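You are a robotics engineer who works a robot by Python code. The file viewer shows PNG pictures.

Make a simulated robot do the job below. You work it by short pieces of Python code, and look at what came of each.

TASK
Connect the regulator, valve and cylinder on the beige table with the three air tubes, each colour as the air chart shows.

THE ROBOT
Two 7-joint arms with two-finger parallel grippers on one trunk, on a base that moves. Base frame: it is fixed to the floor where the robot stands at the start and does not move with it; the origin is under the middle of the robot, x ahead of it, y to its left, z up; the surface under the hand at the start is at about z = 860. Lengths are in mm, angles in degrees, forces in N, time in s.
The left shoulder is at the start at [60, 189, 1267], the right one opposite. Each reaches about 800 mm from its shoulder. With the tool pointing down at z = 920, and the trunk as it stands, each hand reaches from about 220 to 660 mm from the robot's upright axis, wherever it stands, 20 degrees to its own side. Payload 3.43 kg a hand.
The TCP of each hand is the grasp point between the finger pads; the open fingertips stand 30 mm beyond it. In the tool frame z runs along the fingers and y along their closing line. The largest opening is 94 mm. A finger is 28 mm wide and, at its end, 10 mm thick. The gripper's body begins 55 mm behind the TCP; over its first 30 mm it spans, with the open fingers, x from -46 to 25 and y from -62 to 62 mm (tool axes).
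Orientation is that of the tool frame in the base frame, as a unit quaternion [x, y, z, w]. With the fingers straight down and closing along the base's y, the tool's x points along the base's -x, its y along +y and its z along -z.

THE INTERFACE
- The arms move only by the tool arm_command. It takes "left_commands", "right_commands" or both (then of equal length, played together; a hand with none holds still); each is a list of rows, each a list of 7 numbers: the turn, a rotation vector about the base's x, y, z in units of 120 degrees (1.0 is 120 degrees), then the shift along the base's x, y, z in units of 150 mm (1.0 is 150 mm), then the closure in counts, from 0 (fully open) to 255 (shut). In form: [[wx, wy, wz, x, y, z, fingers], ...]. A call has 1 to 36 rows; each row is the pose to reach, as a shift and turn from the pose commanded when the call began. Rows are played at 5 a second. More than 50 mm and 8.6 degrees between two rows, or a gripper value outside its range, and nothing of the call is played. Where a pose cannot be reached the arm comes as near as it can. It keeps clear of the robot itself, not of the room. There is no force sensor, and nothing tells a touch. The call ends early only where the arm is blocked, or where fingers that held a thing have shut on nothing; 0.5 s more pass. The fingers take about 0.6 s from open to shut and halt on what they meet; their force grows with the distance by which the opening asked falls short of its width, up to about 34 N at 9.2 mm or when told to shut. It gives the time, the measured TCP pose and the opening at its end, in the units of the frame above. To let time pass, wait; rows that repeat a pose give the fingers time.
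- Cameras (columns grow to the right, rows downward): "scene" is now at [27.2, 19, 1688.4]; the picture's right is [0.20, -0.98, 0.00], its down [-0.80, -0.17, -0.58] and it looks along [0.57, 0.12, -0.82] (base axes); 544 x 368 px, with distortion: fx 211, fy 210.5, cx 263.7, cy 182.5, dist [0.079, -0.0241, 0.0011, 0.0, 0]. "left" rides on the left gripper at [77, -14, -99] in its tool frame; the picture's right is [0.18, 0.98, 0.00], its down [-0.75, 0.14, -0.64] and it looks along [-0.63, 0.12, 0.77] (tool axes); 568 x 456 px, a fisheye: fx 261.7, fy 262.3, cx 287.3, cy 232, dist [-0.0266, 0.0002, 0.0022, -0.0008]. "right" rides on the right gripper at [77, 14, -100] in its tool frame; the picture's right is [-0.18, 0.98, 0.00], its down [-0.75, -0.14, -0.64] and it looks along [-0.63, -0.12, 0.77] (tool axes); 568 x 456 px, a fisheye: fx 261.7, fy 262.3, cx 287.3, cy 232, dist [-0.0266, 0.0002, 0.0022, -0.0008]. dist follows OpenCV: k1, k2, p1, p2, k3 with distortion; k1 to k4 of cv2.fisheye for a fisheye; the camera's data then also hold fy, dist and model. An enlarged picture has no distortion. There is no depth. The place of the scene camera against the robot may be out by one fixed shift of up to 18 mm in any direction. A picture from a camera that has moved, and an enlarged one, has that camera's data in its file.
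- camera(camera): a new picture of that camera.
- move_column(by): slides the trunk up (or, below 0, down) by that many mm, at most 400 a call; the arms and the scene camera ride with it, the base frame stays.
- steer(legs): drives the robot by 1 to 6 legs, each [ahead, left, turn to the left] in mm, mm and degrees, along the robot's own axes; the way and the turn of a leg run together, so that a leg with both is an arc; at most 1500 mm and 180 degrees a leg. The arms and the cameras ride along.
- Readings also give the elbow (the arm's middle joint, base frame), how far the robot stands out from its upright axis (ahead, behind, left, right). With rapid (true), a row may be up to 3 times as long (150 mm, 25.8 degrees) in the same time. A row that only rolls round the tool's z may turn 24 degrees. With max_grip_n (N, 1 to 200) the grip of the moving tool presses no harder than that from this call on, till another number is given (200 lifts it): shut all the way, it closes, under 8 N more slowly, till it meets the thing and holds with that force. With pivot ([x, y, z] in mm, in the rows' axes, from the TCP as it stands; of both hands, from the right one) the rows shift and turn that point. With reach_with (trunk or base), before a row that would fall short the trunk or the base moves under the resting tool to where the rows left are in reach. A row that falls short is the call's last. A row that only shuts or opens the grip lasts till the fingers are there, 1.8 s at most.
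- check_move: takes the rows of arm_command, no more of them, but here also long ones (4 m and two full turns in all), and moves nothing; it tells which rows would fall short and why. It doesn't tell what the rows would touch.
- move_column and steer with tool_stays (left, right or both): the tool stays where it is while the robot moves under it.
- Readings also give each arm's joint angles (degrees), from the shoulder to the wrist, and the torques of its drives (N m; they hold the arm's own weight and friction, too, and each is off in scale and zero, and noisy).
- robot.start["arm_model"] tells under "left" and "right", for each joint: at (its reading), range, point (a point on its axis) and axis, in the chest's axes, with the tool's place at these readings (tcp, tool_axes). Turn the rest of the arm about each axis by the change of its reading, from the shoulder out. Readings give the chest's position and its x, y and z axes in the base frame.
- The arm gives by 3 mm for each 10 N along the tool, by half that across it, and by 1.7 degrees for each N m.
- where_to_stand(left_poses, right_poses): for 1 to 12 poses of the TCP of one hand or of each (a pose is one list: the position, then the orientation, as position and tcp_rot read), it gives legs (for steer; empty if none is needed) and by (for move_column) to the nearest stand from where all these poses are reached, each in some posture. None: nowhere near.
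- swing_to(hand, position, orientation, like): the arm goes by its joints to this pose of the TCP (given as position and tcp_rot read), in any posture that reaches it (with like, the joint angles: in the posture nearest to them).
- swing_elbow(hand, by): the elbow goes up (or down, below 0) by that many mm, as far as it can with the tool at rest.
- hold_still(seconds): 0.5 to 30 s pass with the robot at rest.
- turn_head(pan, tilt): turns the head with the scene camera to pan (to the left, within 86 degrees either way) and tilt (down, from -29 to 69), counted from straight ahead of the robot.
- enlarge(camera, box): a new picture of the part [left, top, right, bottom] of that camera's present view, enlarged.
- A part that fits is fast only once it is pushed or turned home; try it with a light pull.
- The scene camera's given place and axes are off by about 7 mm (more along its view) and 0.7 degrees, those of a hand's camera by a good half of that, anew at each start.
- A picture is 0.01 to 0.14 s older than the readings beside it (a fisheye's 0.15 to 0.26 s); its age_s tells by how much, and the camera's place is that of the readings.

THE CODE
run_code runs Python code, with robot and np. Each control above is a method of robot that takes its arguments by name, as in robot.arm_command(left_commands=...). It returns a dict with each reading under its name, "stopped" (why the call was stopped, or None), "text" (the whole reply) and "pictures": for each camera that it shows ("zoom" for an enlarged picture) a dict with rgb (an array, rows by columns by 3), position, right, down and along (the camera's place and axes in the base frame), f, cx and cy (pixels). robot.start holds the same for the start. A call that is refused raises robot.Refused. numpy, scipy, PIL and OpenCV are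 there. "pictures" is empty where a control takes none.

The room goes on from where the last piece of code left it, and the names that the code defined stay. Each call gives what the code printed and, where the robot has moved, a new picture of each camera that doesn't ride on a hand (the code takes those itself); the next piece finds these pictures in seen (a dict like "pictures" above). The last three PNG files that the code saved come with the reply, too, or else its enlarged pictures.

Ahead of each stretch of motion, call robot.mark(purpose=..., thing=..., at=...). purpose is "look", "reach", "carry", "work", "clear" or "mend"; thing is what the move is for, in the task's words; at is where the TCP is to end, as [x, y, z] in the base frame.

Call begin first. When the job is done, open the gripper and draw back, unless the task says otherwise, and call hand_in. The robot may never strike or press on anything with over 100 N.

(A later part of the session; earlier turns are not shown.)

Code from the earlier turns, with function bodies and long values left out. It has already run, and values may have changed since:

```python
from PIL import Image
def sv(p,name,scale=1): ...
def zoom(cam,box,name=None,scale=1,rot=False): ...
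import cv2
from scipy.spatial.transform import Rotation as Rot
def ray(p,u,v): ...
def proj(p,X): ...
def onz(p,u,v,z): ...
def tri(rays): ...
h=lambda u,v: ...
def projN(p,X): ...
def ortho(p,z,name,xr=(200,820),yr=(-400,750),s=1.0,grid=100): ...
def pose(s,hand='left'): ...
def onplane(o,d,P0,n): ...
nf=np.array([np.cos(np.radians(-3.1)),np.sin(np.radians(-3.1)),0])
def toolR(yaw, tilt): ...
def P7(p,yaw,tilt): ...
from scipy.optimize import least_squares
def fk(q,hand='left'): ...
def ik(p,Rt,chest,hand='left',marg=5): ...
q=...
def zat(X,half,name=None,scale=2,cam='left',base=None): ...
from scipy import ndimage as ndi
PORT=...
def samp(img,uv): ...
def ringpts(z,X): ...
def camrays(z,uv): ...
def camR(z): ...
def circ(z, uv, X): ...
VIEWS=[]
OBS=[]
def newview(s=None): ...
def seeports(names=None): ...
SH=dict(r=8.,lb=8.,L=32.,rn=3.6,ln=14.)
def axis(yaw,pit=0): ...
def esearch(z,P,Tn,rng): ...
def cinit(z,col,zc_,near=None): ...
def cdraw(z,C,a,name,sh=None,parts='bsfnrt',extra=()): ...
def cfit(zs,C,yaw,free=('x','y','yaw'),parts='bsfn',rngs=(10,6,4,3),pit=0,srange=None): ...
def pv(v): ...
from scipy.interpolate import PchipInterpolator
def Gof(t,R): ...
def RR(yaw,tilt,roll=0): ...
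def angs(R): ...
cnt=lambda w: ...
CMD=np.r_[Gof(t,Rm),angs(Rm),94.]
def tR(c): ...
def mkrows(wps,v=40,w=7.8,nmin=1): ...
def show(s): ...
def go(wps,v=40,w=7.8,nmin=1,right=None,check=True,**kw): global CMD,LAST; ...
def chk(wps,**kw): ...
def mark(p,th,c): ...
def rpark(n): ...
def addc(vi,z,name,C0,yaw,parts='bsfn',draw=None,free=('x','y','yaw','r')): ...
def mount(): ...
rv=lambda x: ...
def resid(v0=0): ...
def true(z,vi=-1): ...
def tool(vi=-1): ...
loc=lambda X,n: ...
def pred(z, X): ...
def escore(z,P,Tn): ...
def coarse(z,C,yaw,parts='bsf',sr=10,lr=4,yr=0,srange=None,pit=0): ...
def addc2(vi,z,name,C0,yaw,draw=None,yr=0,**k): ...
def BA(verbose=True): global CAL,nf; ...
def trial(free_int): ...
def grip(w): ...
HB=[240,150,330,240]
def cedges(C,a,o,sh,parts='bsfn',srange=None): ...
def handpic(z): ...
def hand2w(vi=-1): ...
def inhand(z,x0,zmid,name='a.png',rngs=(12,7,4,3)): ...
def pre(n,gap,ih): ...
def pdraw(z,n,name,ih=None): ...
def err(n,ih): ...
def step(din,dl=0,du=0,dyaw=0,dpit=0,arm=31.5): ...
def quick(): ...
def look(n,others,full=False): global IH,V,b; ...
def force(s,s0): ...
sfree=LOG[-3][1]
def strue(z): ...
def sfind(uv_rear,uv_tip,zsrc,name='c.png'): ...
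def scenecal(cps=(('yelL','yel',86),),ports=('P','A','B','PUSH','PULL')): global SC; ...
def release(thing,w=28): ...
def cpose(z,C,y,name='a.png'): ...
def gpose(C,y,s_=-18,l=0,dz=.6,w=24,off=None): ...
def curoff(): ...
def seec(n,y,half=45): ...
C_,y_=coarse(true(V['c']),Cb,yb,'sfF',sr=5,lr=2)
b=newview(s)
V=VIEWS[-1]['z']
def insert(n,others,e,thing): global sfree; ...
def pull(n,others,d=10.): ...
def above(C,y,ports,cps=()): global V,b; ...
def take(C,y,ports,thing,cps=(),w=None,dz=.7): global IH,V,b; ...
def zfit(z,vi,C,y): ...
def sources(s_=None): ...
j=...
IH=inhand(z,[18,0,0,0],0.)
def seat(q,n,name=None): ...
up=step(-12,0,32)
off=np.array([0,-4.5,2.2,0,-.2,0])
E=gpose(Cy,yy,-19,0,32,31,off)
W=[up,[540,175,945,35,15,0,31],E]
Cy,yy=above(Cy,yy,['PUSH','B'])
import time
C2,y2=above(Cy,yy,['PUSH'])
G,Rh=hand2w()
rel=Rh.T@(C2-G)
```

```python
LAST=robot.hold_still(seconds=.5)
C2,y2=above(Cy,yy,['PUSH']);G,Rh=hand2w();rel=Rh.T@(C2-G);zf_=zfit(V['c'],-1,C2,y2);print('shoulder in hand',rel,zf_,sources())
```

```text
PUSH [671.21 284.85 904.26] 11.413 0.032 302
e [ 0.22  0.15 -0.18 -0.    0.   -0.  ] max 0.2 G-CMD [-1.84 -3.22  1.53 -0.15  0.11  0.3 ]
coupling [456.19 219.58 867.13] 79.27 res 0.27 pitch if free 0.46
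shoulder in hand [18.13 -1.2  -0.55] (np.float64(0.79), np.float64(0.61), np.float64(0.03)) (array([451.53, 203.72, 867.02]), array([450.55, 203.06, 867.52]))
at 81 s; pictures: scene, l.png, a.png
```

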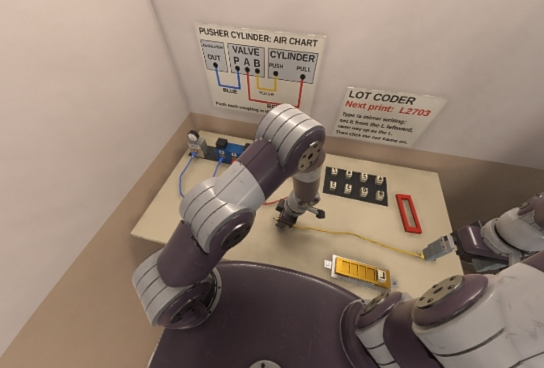

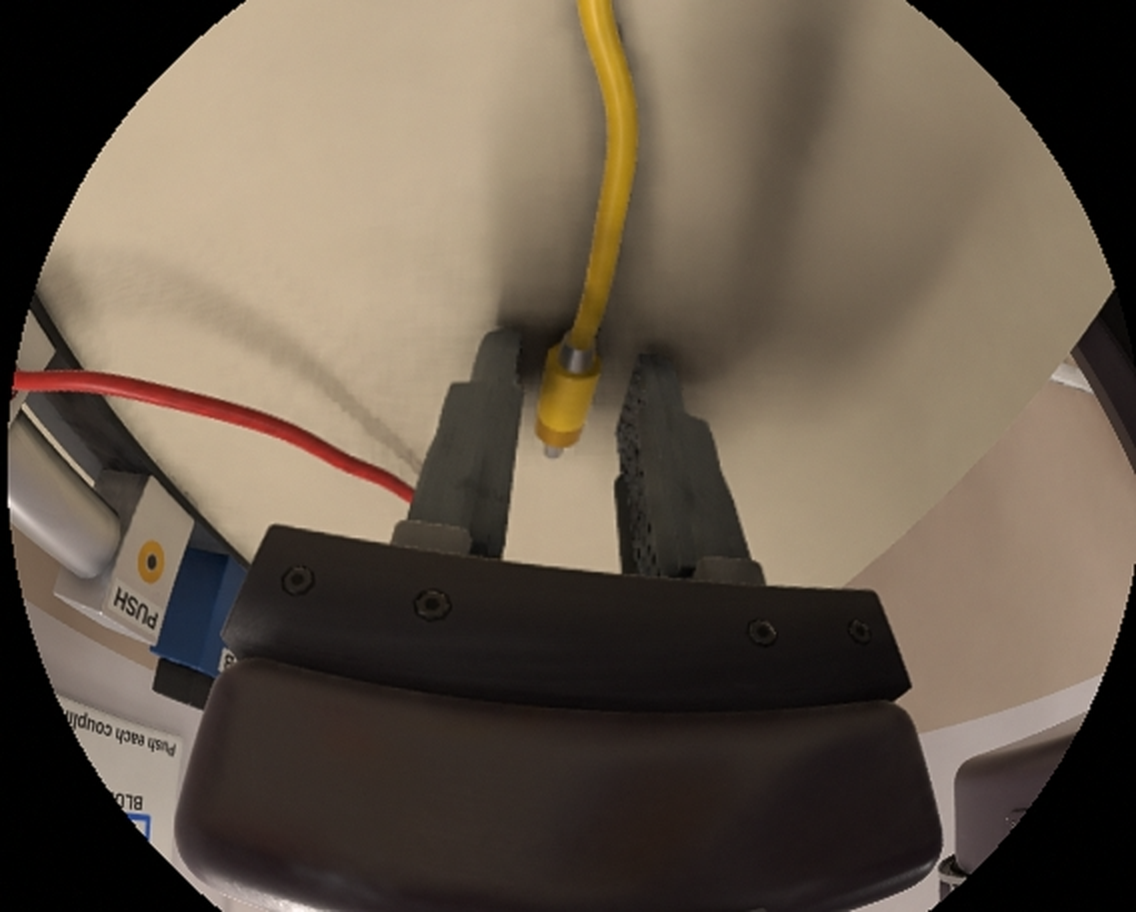

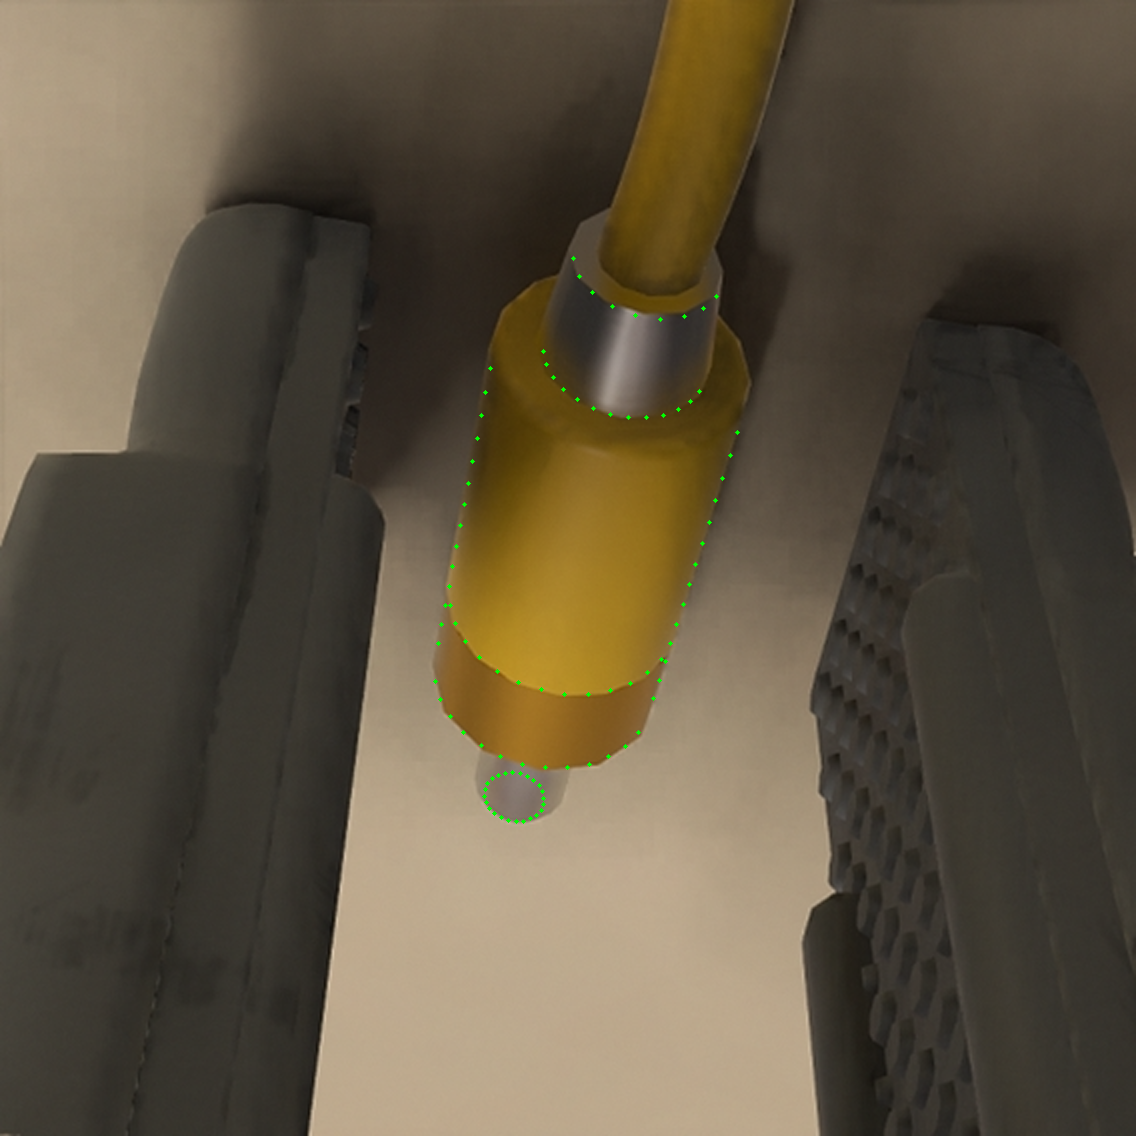

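```python
def mkrows(wps,v=40,w=7.8,nmin=1):
    W=np.array([CMD]+[np.array(x,float) for x in wps])
    dl=np.maximum(np.linalg.norm(np.diff(W[:,:3],axis=0),axis=1)/v,np.linalg.norm(np.diff(W[:,3:6],axis=0),axis=1)/w)+1e-6
    f=PchipInterpolator(np.r_[0,np.cumsum(dl)],W);us=np.linspace(0,dl.sum(),300);F=f(us);TR=[tR(c) for c in F]
    cost=np.r_[0,np.cumsum([max(np.linalg.norm(a[0]-b[0])/v,np.degrees(Rot.from_matrix(a[1]@b[1].T).magnitude())/w)+1e-9 for a,b in zip(TR,TR[1:])])]
    n=nmin
    while True:
        k=np.arange(n);sp=np.minimum(np.minimum(1,(k+1)/2.5),np.interp(n-k,[1,2,3,4],[.06,.35,.75,1]))
        if sp.sum()>=cost[-1]:break
        n+=1
    C=f(np.interp(np.cumsum(sp)/sp.sum()*cost[-1],cost,us));t0,R0=tR(CMD);rows=[]
    for c in C:
        t,R=tR(c);rows.append([float(x) for x in np.r_[np.degrees(Rot.from_matrix(R@R0.T).as_rotvec())/120,(t-t0)/150,cnt(c[6])]])
    return rows,C
def partial(n,z):
    q=true(z);ey=np.cross([0,0,1],nf);ez=np.array([0,0,1.]);th=np.linspace(0,2*np.pi,120,endpoint=False)[:,None]
    hsv=cv2.cvtColor(np.asarray(z['rgb']).astype('uint8'),cv2.COLOR_RGB2HSV);om=((hsv[...,0]>9)&(hsv[...,0]<27)&(hsv[...,1]>135)).astype(float)
    def ring(x,dr=0):return PORT[n]+ey*x[0]+ez*x[1]+(CAL['rr']+dr)*(np.cos(th)*ey+np.sin(th)*ez),-np.sin(th)*ey+np.cos(th)*ez
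    def ok(x):
        f=lambda dr:ndi.map_coordinates(om,projN(q,ring(x,dr)[0]).T[::-1],order=0)
        return (f(-.45)>.5)&(f(-1.2)>.5)&(f(.45)<.5)&(f(1.2)<.5)
    g=np.arange(-2.5,2.6,.25);x=np.array(max(([a,b_] for a in g for b_ in g),key=lambda x:ok(x).sum()))
    for rng in(5,3):
        m=ok(x)
        if m.sum()<22:print(n,'partial ring too short',m.sum());return
        P,Tn=ring(x);M=esearch(q,P[m],Tn[m],rng);r=least_squares(lambda x:((projN(q,ring(x)[0][m])-M[0])*M[1]).sum(1),x,loss='cauchy',f_scale=1);x=r.x
    c=CAL['R'][-1].T@(PORT[n]+ey*x[0]+ez*x[1]-q['position']);OBS.append(dict(v=len(VIEWS)-1,n=n,d=c/np.linalg.norm(c),k=None));print(n,'partial',m.sum(),x,np.median(abs(r.fun)).round(2))
def look(n,others,full=False):
    global IH,V,b
    b=newview(LAST);V=VIEWS[-1]['z'];fr=[o for o in others if o[0]!='*']
    if fr:seeports(fr)
    quick();V['tgt']=zat(PORT[n],50,base=b)
    for o in others:
        if o[0]=='*':V[o[1:]]=zat(PORT[o[1:]]-nf*10,48,base=b);partial(o[1:],V[o[1:]])
    G,Rh=hand2w()
    if loc(G,n)[0]<-32:partial(n,V['tgt'])
    quick()
    V['hand']=zoom('left',HB);IH=inhand(V['hand'],IH['x'],IH['zmid'])
    pdraw(V['tgt'],n,'b.png');return err(n,IH)
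s=grip(0);assert 12.5<s['left_gripper_width']<15
z=zoom('left',HB);IH=inhand(z,[18,0,0,0],-.2)
DOFF=np.array([-1.2,-2.5,.7,.15,-.25,.1])
E=pre('B',10,IH)
W=[[462,215,895,72,15,0,0],[520,320,928,35,15,0,0],[590,385,915,2,15,0,0],E];chk(W)
mark('carry','yellow air tube to valve B',E)
s=go(W,v=32)
e=look('B',['PUSH','*A','*P']);sv(b,'l.png',2)
```

```text
t 81.8 stopped None G [451.31 201.81 867.97] ang [79.37 14.69  0.06] w 13.7 
  cmd [453.49 205.21 866.08  79.47  15.1   -0.19   0.  ] 
  q [-37.5, 46.2, 7.2, 113.4, -34.1, 23.6, 149.8] tau [-0.16, -8.63, -6.28, -1.72, -0.18, 0.0, 0.01] chest [95.8, 177.5, 1169.6]
in hand: shoulder,y,yaw,pitch [18.25  0.1   0.52  0.42] res 0.5 tip [32.25  0.4   0.03]
14 every row is in reach
t 85.3 stopped None G [635.12 390.36 904.77] ang [-3.84 14.73 -0.2 ] w 13.7 
  cmd [636.48 390.57 904.    -4.23  14.83  -0.1    0.  ] 
  q [4.3, 54.8, -11.4, 109.1, 9.5, 13.0, -16.7] tau [-0.64, -10.94, -7.85, -3.07, -0.06, -0.43, 0.07] chest [96.8, 177.9, 1169.3]
PUSH [671.16 284.03 903.77] 11.507 0.033 201
e [ 0.62  0.02 -0.43  0.   -0.    0.  ] max 0.5 G-CMD [-0.62 -0.88  1.25  0.29 -0.13 -0.08]
A partial 34 [0.23 0.11] 0.22
P partial 86 [-0.06  0.24] 0.45
B partial 40 [0.23 0.04] 0.23
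e [ 0.64 -0.22 -0.53 -0.01  0.    0.05] max 0.6 G-CMD [-0.6  -1.06  1.14  0.33 -0.13 -0.09]
in hand: shoulder,y,yaw,pitch [18.38 -0.09  0.41  0.78] res 0.52 tip [32.38  0.14  0.24]
tip rel. to port (in,left,up), yaw, pitch: [-9.37  1.32  0.72  0.07  0.48]
at 85 s; pictures: scene, a.png, b.png, l.png
```

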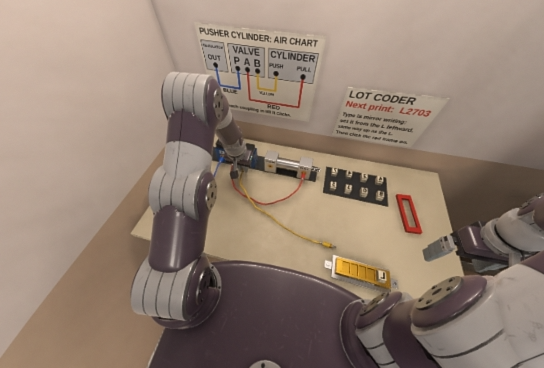

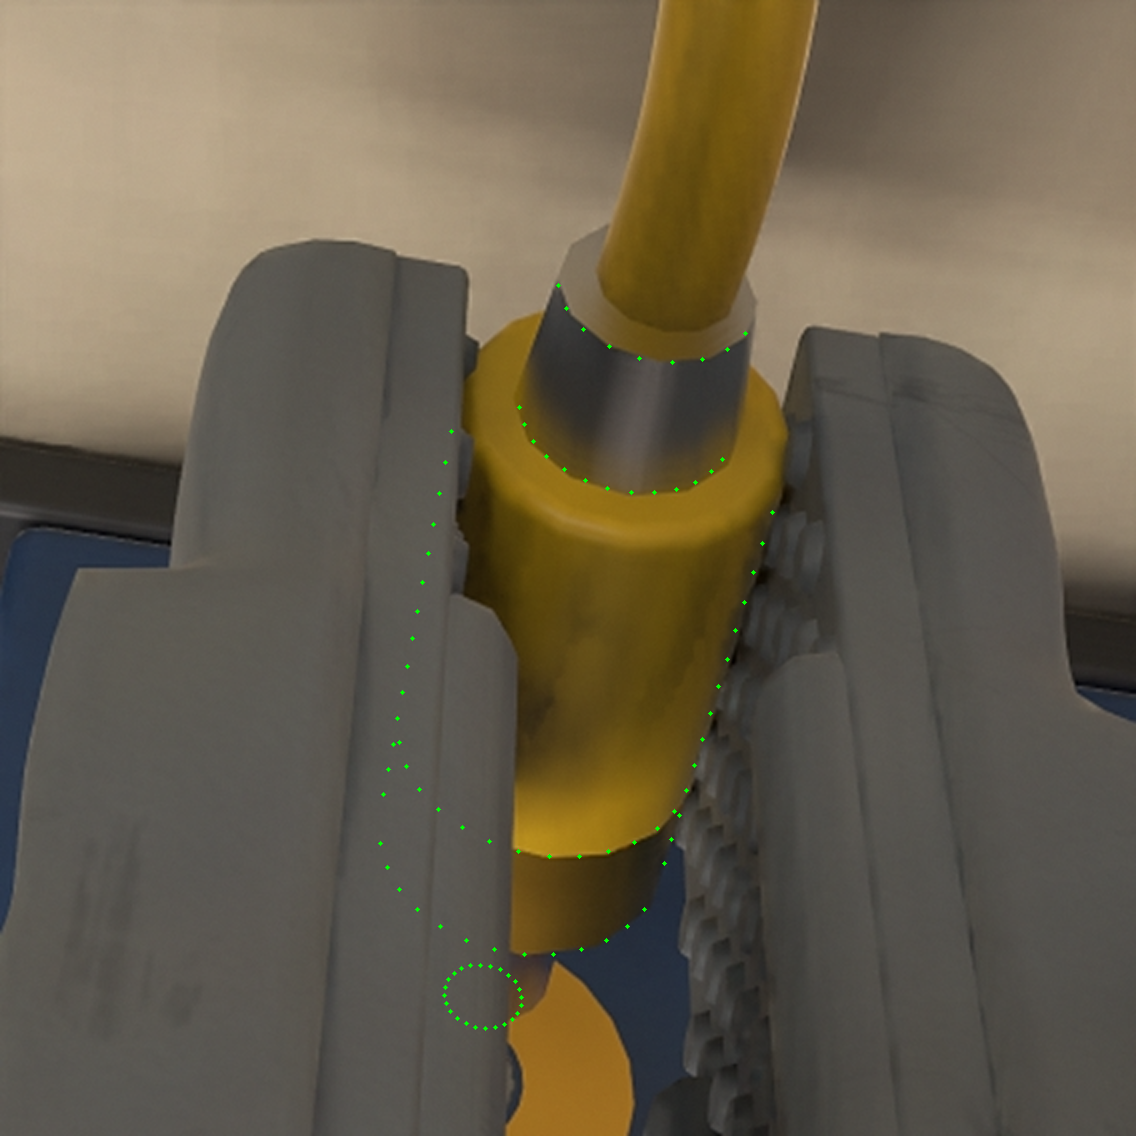

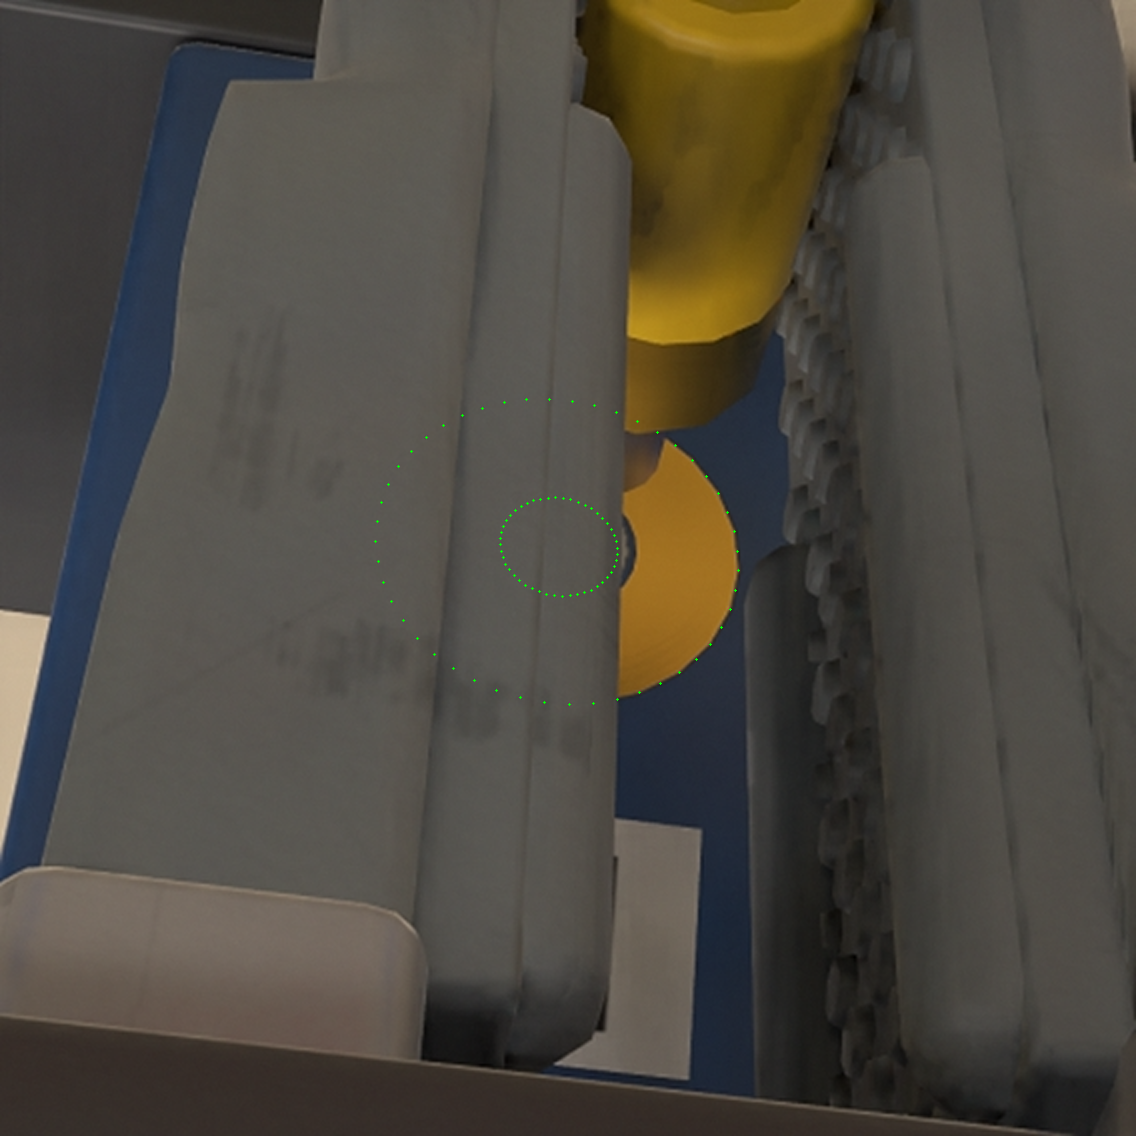

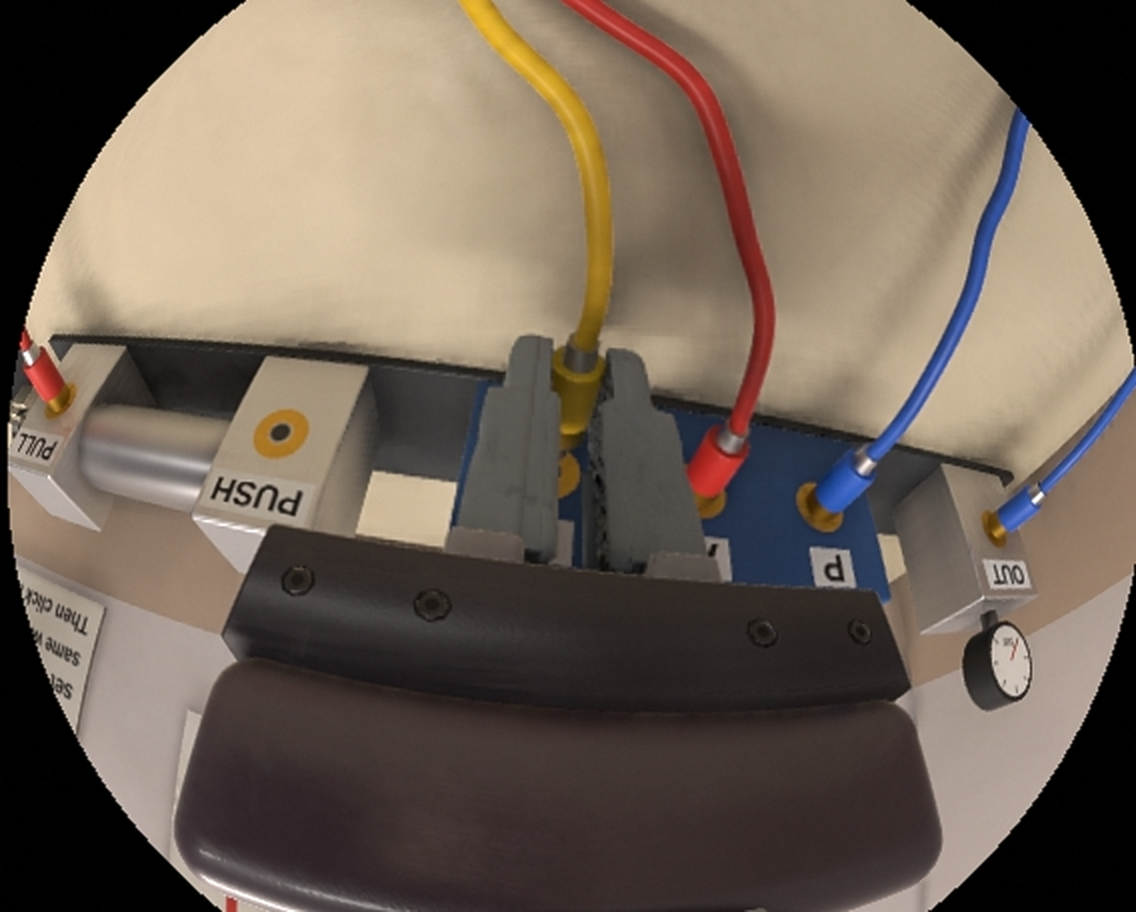

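```python
seat(true(V['P']),'P','p.png');seat(true(V['A']),'A')
for n in('PULL','OUT'):seat(true(zat(PORT[n]-nf*10,24,base=b)),n)
def insert(n,others,e,thing,over=6.3):
    global sfree
    mark('work',thing,step(14-e[0]))
    sfree=go([step(-2.5-e[0],-e[1]*.8,-e[2]+.3)],v=16)
    e=look(n,others)
    if np.hypot(e[1],e[2])>1.5: print('too far off');return e
    s=go([step(1.2,-e[1]*.8,-e[2]+.2),step(14.5-e[0]+over,-e[1]*.8,-e[2]+.5)],v=5);force(s,sfree)
    e=look(n,others);VIEWS[-1]['load']=True
    return e
e=insert('B',['PUSH','*P'],e,'yellow air tube into valve B')
if e[0]>13.2: e=pull('B',['PUSH','*P'],10.6)
zs_=zoom('scene',[255,195,375,270],'c.png',2)
Image.open('p.png').save('b.png')
```

```text
P gap 0.37 ring shift [-0.23  0.08] res 0.45
A gap -0.15 ring shift [ 0.12 -0.1 ] res 0.69
PULL gap -0.21 ring shift [-0.87 -0.44] res 0.26
OUT gap 1.67 ring shift [ 0.19 -0.15] res 0.26
t 86.2 stopped None G [641.56 388.46 905.26] ang [-3.84 14.61 -0.2 ] w 13.7 
  cmd [643.27 389.09 903.58  -4.23  14.83  -0.1    0.  ] 
  q [4.0, 55.6, -11.7, 107.5, 8.5, 14.2, -15.4] tau [-0.53, -10.81, -8.33, -3.63, -0.05, -0.3, 0.01] chest [96.8, 177.8, 1169.3]
PUSH [671.13 283.6  903.5 ] 11.493 0.032 195
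e [ 0.55  0.5  -0.08  0.   -0.    0.01] max 0.4 G-CMD [-1.21 -0.94  1.5   0.39 -0.14 -0.07]
P partial 85 [0.08 0.07] 0.47
B partial 41 [0.21 0.02] 0.2
e [ 0.6   0.32 -0.15  0.01 -0.    0.03] max 0.5 G-CMD [-1.16 -1.07  1.43  0.41 -0.14 -0.07]
in hand: shoulder,y,yaw,pitch [18.37 -0.08  0.39  0.8 ] res 0.73 tip [32.37  0.13  0.25]
tip rel. to port (in,left,up), yaw, pitch: [-3.07  0.26  0.59  0.12  0.49]
t 87.8 stopped None G [658.7  387.47 904.36] ang [-3.92 13.79  0.01] w 13.7 
  cmd [667.08 387.41 903.49  -4.23  14.83  -0.1    0.  ] 
  q [3.5, 58.5, -12.6, 101.5, 5.0, 19.0, -11.6] tau [-1.96, -12.75, -12.48, -8.8, 0.38, -3.2, -0.08] chest [94.0, 178.6, 1170.2]
force by hand (in,left,up) [14.23 -1.65 -2.97]
PUSH [671.12 283.4  902.79] 11.658 0.043 183
e [ 1.89 -0.44 -0.59  0.   -0.01  0.01] max 1.5 G-CMD [-7.59 -0.71  1.3   0.24 -1.13  0.06]
P partial 87 [-0.11 -0.08] 0.25
e [ 1.84 -0.4  -0.51  0.01 -0.01  0.01] max 1.4 G-CMD [-7.65 -0.65  1.38  0.24 -1.13  0.07]
in hand: shoulder,y,yaw,pitch [18.33 -0.02  0.26  0.89] res 0.53 tip [32.32  0.13  0.3 ]
tip rel. to port (in,left,up), yaw, pitch: [14.26 -0.04 -0.05 -0.18 -0.4 ]
t 91.7 stopped None G [658.87 387.01 904.48] ang [-3.91 14.83  0.16] w 13.7 
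  cmd [656.5  388.07 903.49  -4.23  14.83  -0.1    0.  ] 
  q [3.5, 57.3, -12.1, 103.6, 5.9, 16.4, -12.6] tau [-1.45, -11.08, -6.95, -1.05, 0.02, 0.93, -0.04] chest [98.9, 178.0, 1169.0]
force by hand (in,left,up) [-6.27 -2.43  3.1 ]
PUSH [671.17 284.33 904.41] 11.452 0.029 182
e [ 0.05  0.15 -0.51  0.    0.    0.  ] max 0.4 G-CMD [ 2.78 -1.18  1.11  0.23  0.01  0.2 ]
P partial 86 [0.32 0.03] 0.44
e [ 0.21  0.05 -0.65 -0.01  0.   -0.  ] max 0.5 G-CMD [ 2.94 -1.3   0.97  0.23  0.01  0.2 ]
in hand: shoulder,y,yaw,pitch [18.3  -0.    0.27  0.78] res 0.61 tip [32.3   0.15  0.24]
tip rel. to port (in,left,up), yaw, pitch: [14.24 -0.01  0.11 -0.18  0.62]
at 92 s; pictures: scene, a.png, c.png, b.png
```

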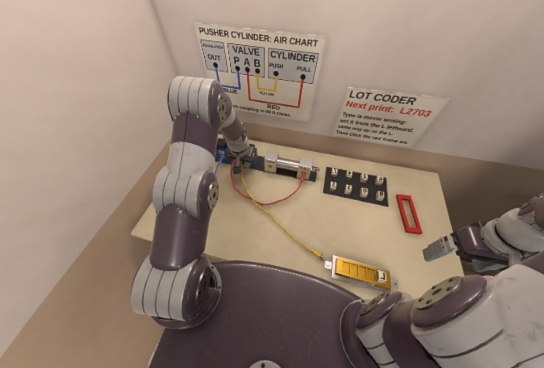

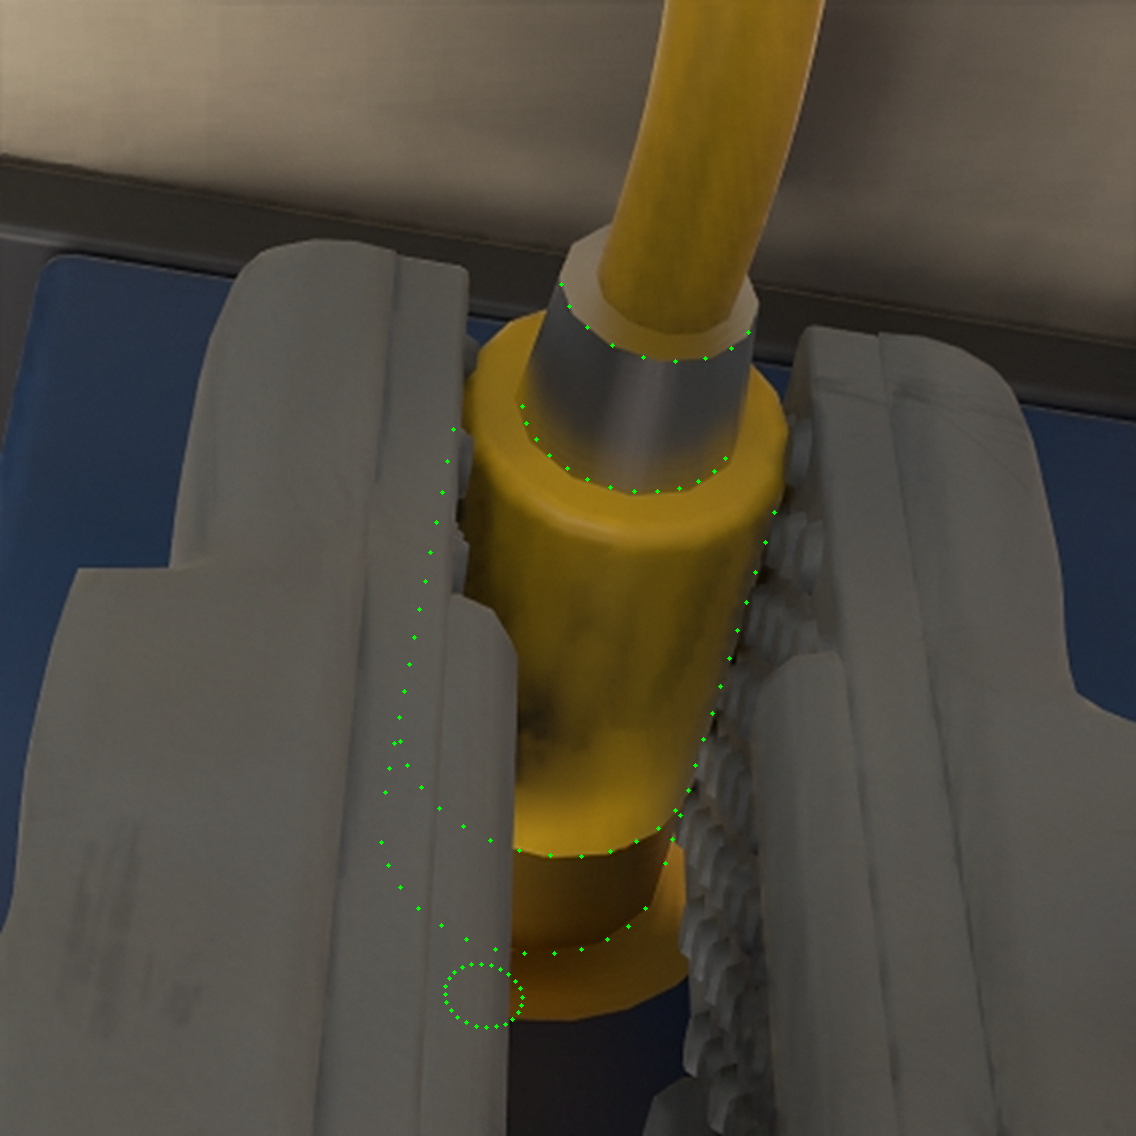

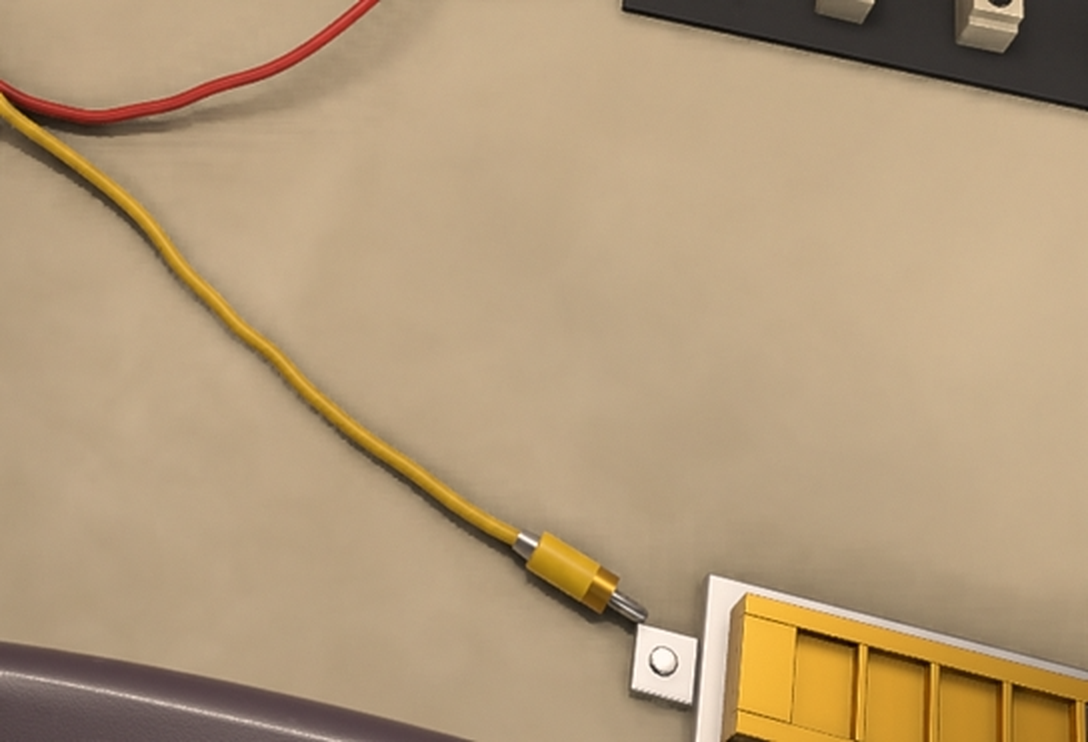

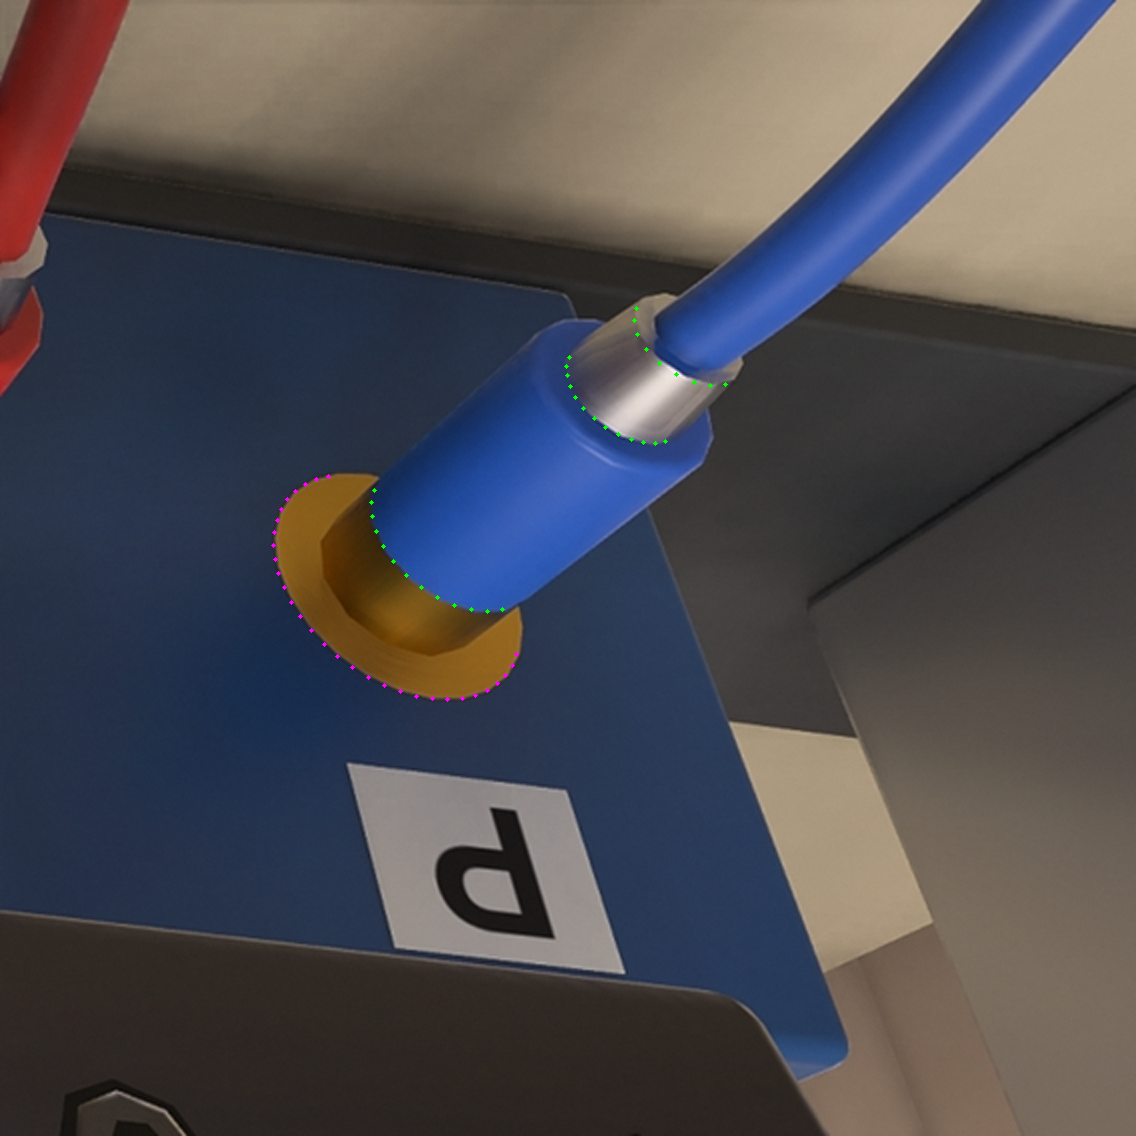

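```python
def seat2(q,n,name=None):
    ey=np.cross([0,0,1],nf);ez=np.array([0,0,1.]);w=q['position']-PORT[n];w-=nf*(w@nf);w/=np.linalg.norm(w);u=np.cross(nf,w)
    th=np.radians(np.linspace(-110,110,31))[:,None]
    def ring(x):return PORT[n]+ey*x[0]+ez*x[1]+CAL['rr']*(np.cos(th)*w+np.sin(th)*u),-np.sin(th)*w+np.cos(th)*u
    def geo(x):
        a=axis(CAL['ang']+x[3],x[4]);return PORT[n]+ey*x[0]+ez*x[1]-a*x[2],a
    def cp(x):return cedges(*geo(x),q['position'],SH,'sF')
    g=np.arange(-3,3.1,.25);x=max(([a,b_,0,0,0] for a in g for b_ in g),key=lambda x:escore(q,*ring(x)));x=max(([x[0],x[1],c,0,0] for c in np.arange(-2,6,.2)),key=lambda x:escore(q,*cp(x)))
    for rng in(5,3,2.5):
        M=[esearch(q,*f(x),rng) for f in(ring,cp)]
        r=least_squares(lambda x:np.concatenate([((projN(q,f(x)[0])-m[0])*m[1]).sum(1) for f,m in zip((ring,cp),M)]),x,loss='cauchy',f_scale=rng/4);x=r.x
    C,a=geo(x);fr=lambda d:cedges(C+a*d[0],a,q['position'],SH,'f');M=esearch(q,*fr([-.2]),3);d=least_squares(lambda d:((projN(q,fr(d)[0])-M[0])*M[1]).sum(1),[-.2],loss='cauchy').x[0]
    print(n,'gap',x[2].round(2),'yaw,pitch',x[3:],'brass showing',round(SH['lb']+d,2),'res',np.median(abs(r.fun)).round(2))
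    if name:cdraw(q,C,a,name,parts='sfF',extra=ring(x)[0])
for j in(-4,-3,-2,-1):seat2(true(VIEWS[j]['z']['P'],j),'P')
for n in('PULL','OUT'):seat2(true(zat(PORT[n]-nf*10,24,base=b)),n)
Cy,yy=sfind((517,540),(647,616),zs_)
up=step(-12,0,32);up[6]=28
off=np.array([0,-4.5,1.8,0,-.2,0])
E=gpose(Cy,yy,-20,0,40,29,off)
W=[up,[520,245,965,-55,15,0,29],E];chk(W)
```

```text
P gap -0.33 yaw,pitch [-1.3   1.29] brass showing 7.37 res 0.3
P gap -0.25 yaw,pitch [-1.21  1.2 ] brass showing 7.41 res 0.28
P gap -0.31 yaw,pitch [-1.48  1.26] brass showing 7.45 res 0.3
P gap -0.27 yaw,pitch [-1.37  1.42] brass showing 7.45 res 0.29
PULL gap 0.2 yaw,pitch [-1.32  0.3 ] brass showing 7.83 res 0.24
OUT gap 1.39 yaw,pitch [-1.31  0.91] brass showing 7.87 res 0.26
[353.44  53.12 867.13] -112.59190081215849 0.23844462236926484
18 every row is in reach
at 92 s; pictures: scene, c.png
```

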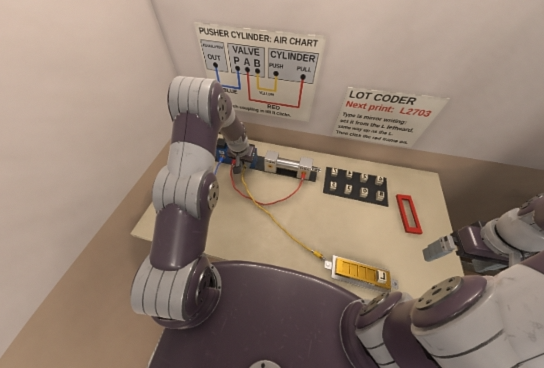

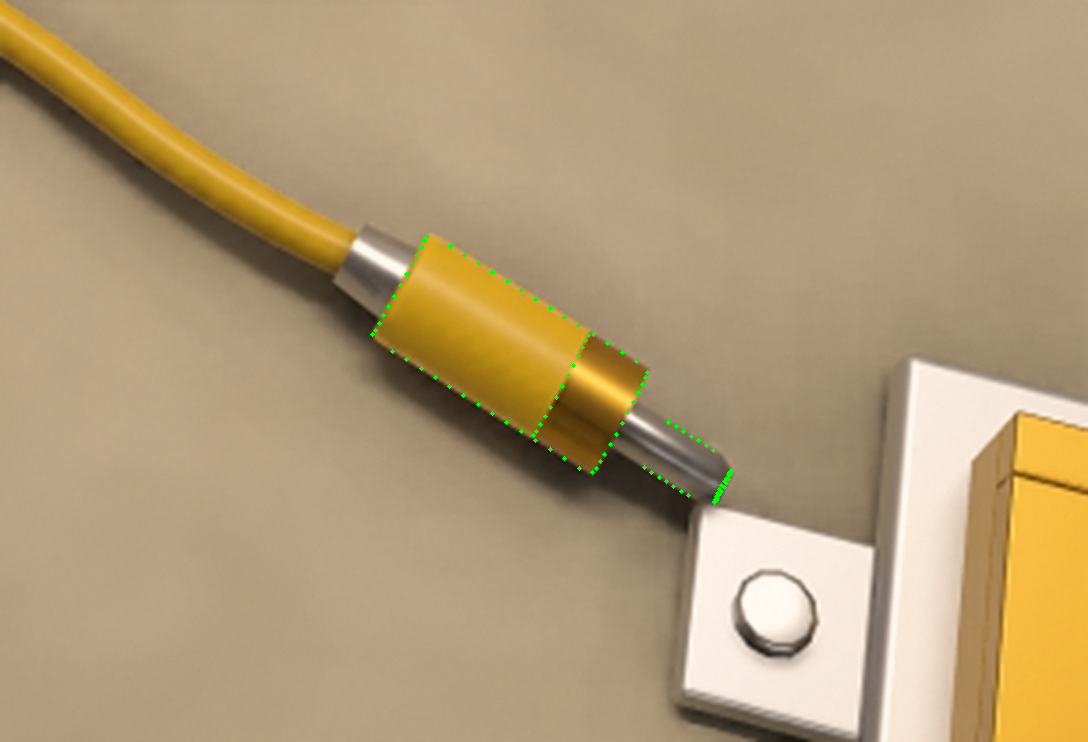

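```python
release('yellow air tube at B')
mark('reach','yellow air tube, second coupling',E)
s=go(W)
Cy,yy=above(Cy,yy,['PUSH']);print(zfit(V['c'],-1,Cy,yy),Gof(*tool()),sources())
```

```text
t 92.5 stopped None G [655.77 385.86 902.78] ang [-3.89 14.82  0.28] w 27.4 
  cmd [656.5  388.07 903.49  -4.23  14.83  -0.1   28.  ] 
  q [3.5, 57.3, -11.9, 103.9, 6.0, 16.0, -12.6] tau [-0.2, -11.5, -8.5, -3.4, 0.12, -0.36, -0.02] chest [97.1, 177.5, 1170.5]
t 96.4 stopped None G [358.59  73.96 905.69] ang [-112.4    14.88   -0.28] w 27.4 
  cmd [ 361.12   76.09  905.33 -112.59   15.2     0.     29.  ] 
  q [-46.2, 35.0, 11.5, 120.1, 62.3, 15.5, -126.5] tau [0.08, -8.98, -6.76, -2.12, 0.16, 0.27, -0.01] chest [96.2, 176.8, 1170.4]
e [0. 0. 0. 0. 0. 0.] max 0.0 G-CMD [-1.42 -4.52 -0.2   0.2  -0.19 -0.28]
coupling [354.32  51.12 867.13] -112.85 res 0.38 pitch if free -0.31
(np.float64(-0.41), np.float64(-0.59), np.float64(0.18)) [359.7   71.57 905.13] (array([358.59,  73.96, 905.69]), array([357.31,  72.74, 905.97]))
at 96 s; pictures: scene, l.png, a.png
```

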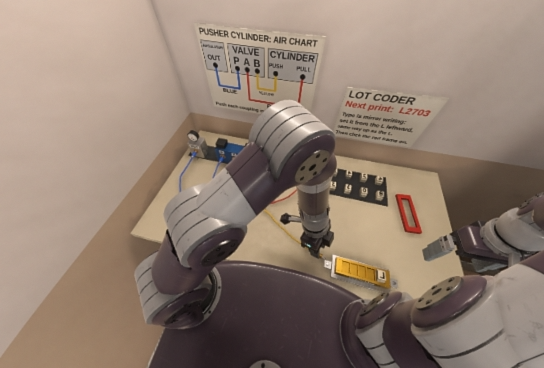

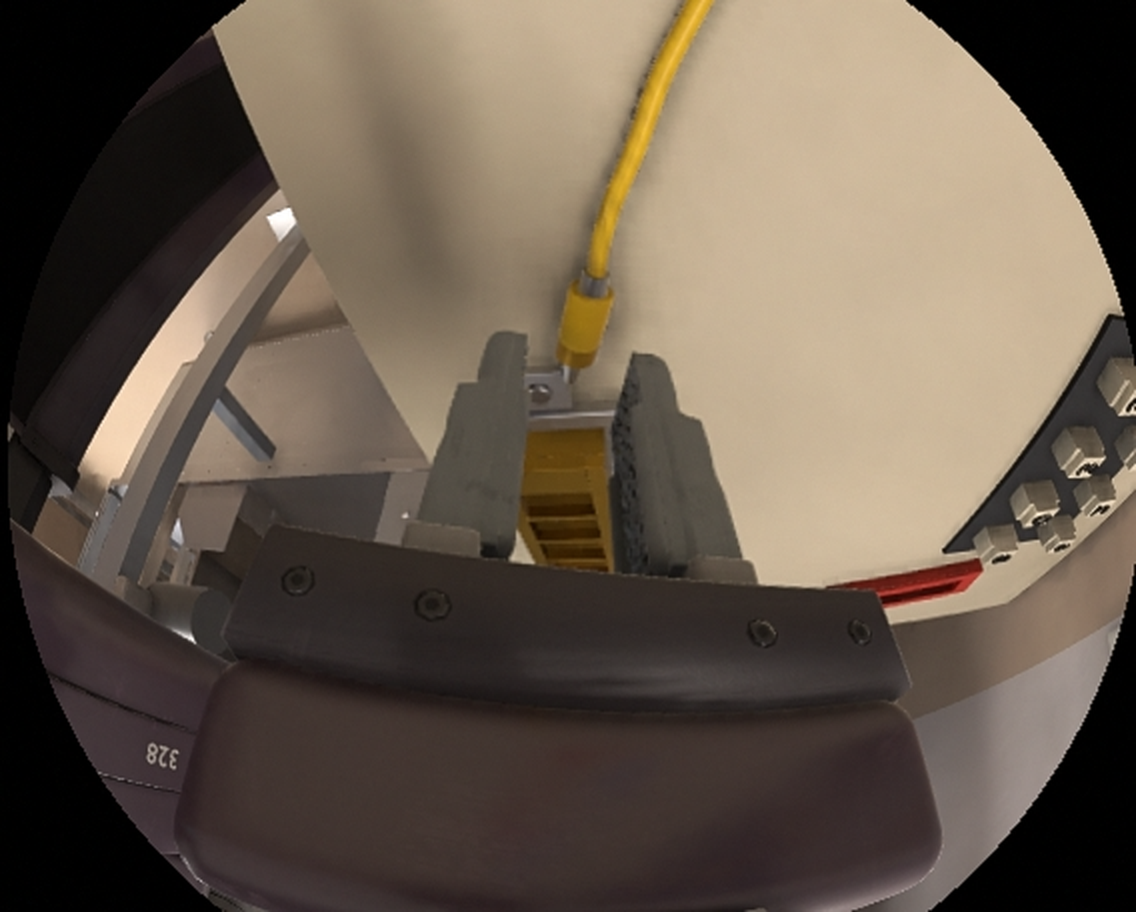

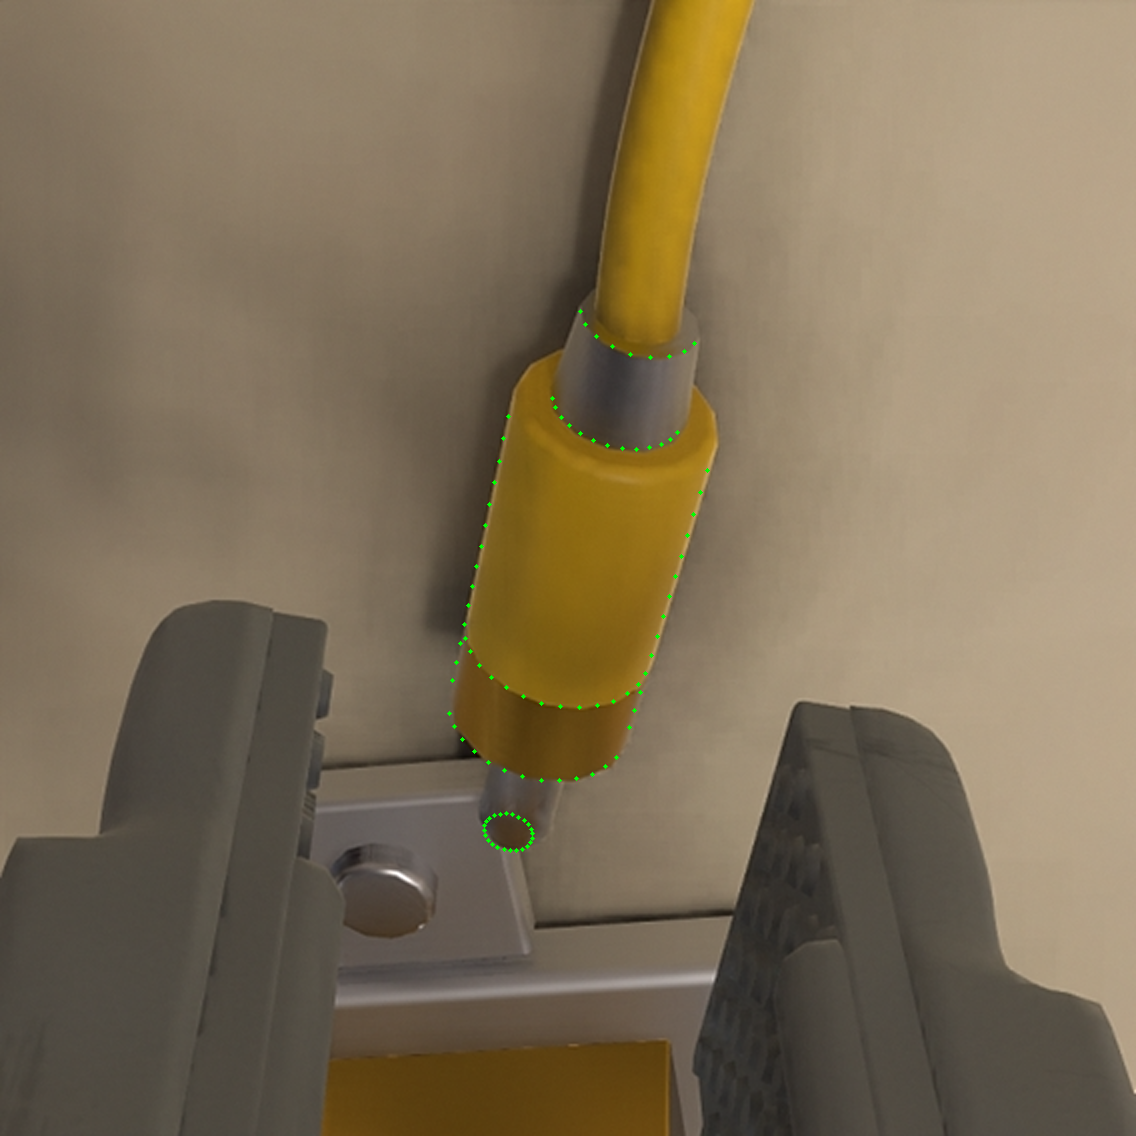

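```python
E=gpose(Cy,yy,-17.8,0,-.1,29,curoff());mark('reach','yellow air tube, second coupling',E);go([E],v=18)
C2,y2=above(Cy,yy,['PUSH']);G,Rh=hand2w()
g=cfit([true(V['c'])],C2,y2,free=('x','y','z','yaw'),parts='sfF',rngs=(6,4,3));rel=Rh.T@(g['C']-G);print('by pose',Rh.T@(C2-G),'by size',rel,sources())
if -1.5<rel[2]<1.5 and 16<rel[0]<21.5 and abs(rel[1])<3:
    s=grip(0);assert 12.5<s['left_gripper_width']<15
    zm=np.mean([rel[2]-.2,rel[2]-.2,CAL['zc']-G[2],CAL['zc']-sources()[0][2]-.2,CAL['zc']-sources()[1][2]]);print(zm)
    z=zoom('left',HB);IH=inhand(z,[18,0,0,0],zm,name='b.png')
```

```text
t 97.7 stopped None G [359.92  69.43 867.01] ang [-112.91   15.03    0.23] w 27.4 
  cmd [ 362.66   72.04  867.24 -113.05   15.19    0.28   29.  ] 
  q [-46.4, 35.9, 22.9, 111.1, 74.9, 14.1, -139.8] tau [-0.38, -9.25, -7.11, -1.99, 0.16, 0.17, -0.02] chest [96.1, 176.8, 1170.4]
e [0. 0. 0. 0. 0. 0.] max 0.0 G-CMD [-2.75 -2.44  1.01  0.06 -0.12 -0.16]
coupling [353.04  54.16 867.13] -113.09 res 0.63 pitch if free -0.49
by pose [16.89 -0.3  -1.13] by size [17.37 -0.07 -1.55] (array([359.92,  69.43, 867.01]), array([358.58,  70.09, 867.9 ]))
at 98 s; pictures: scene, l.png, a.png
```

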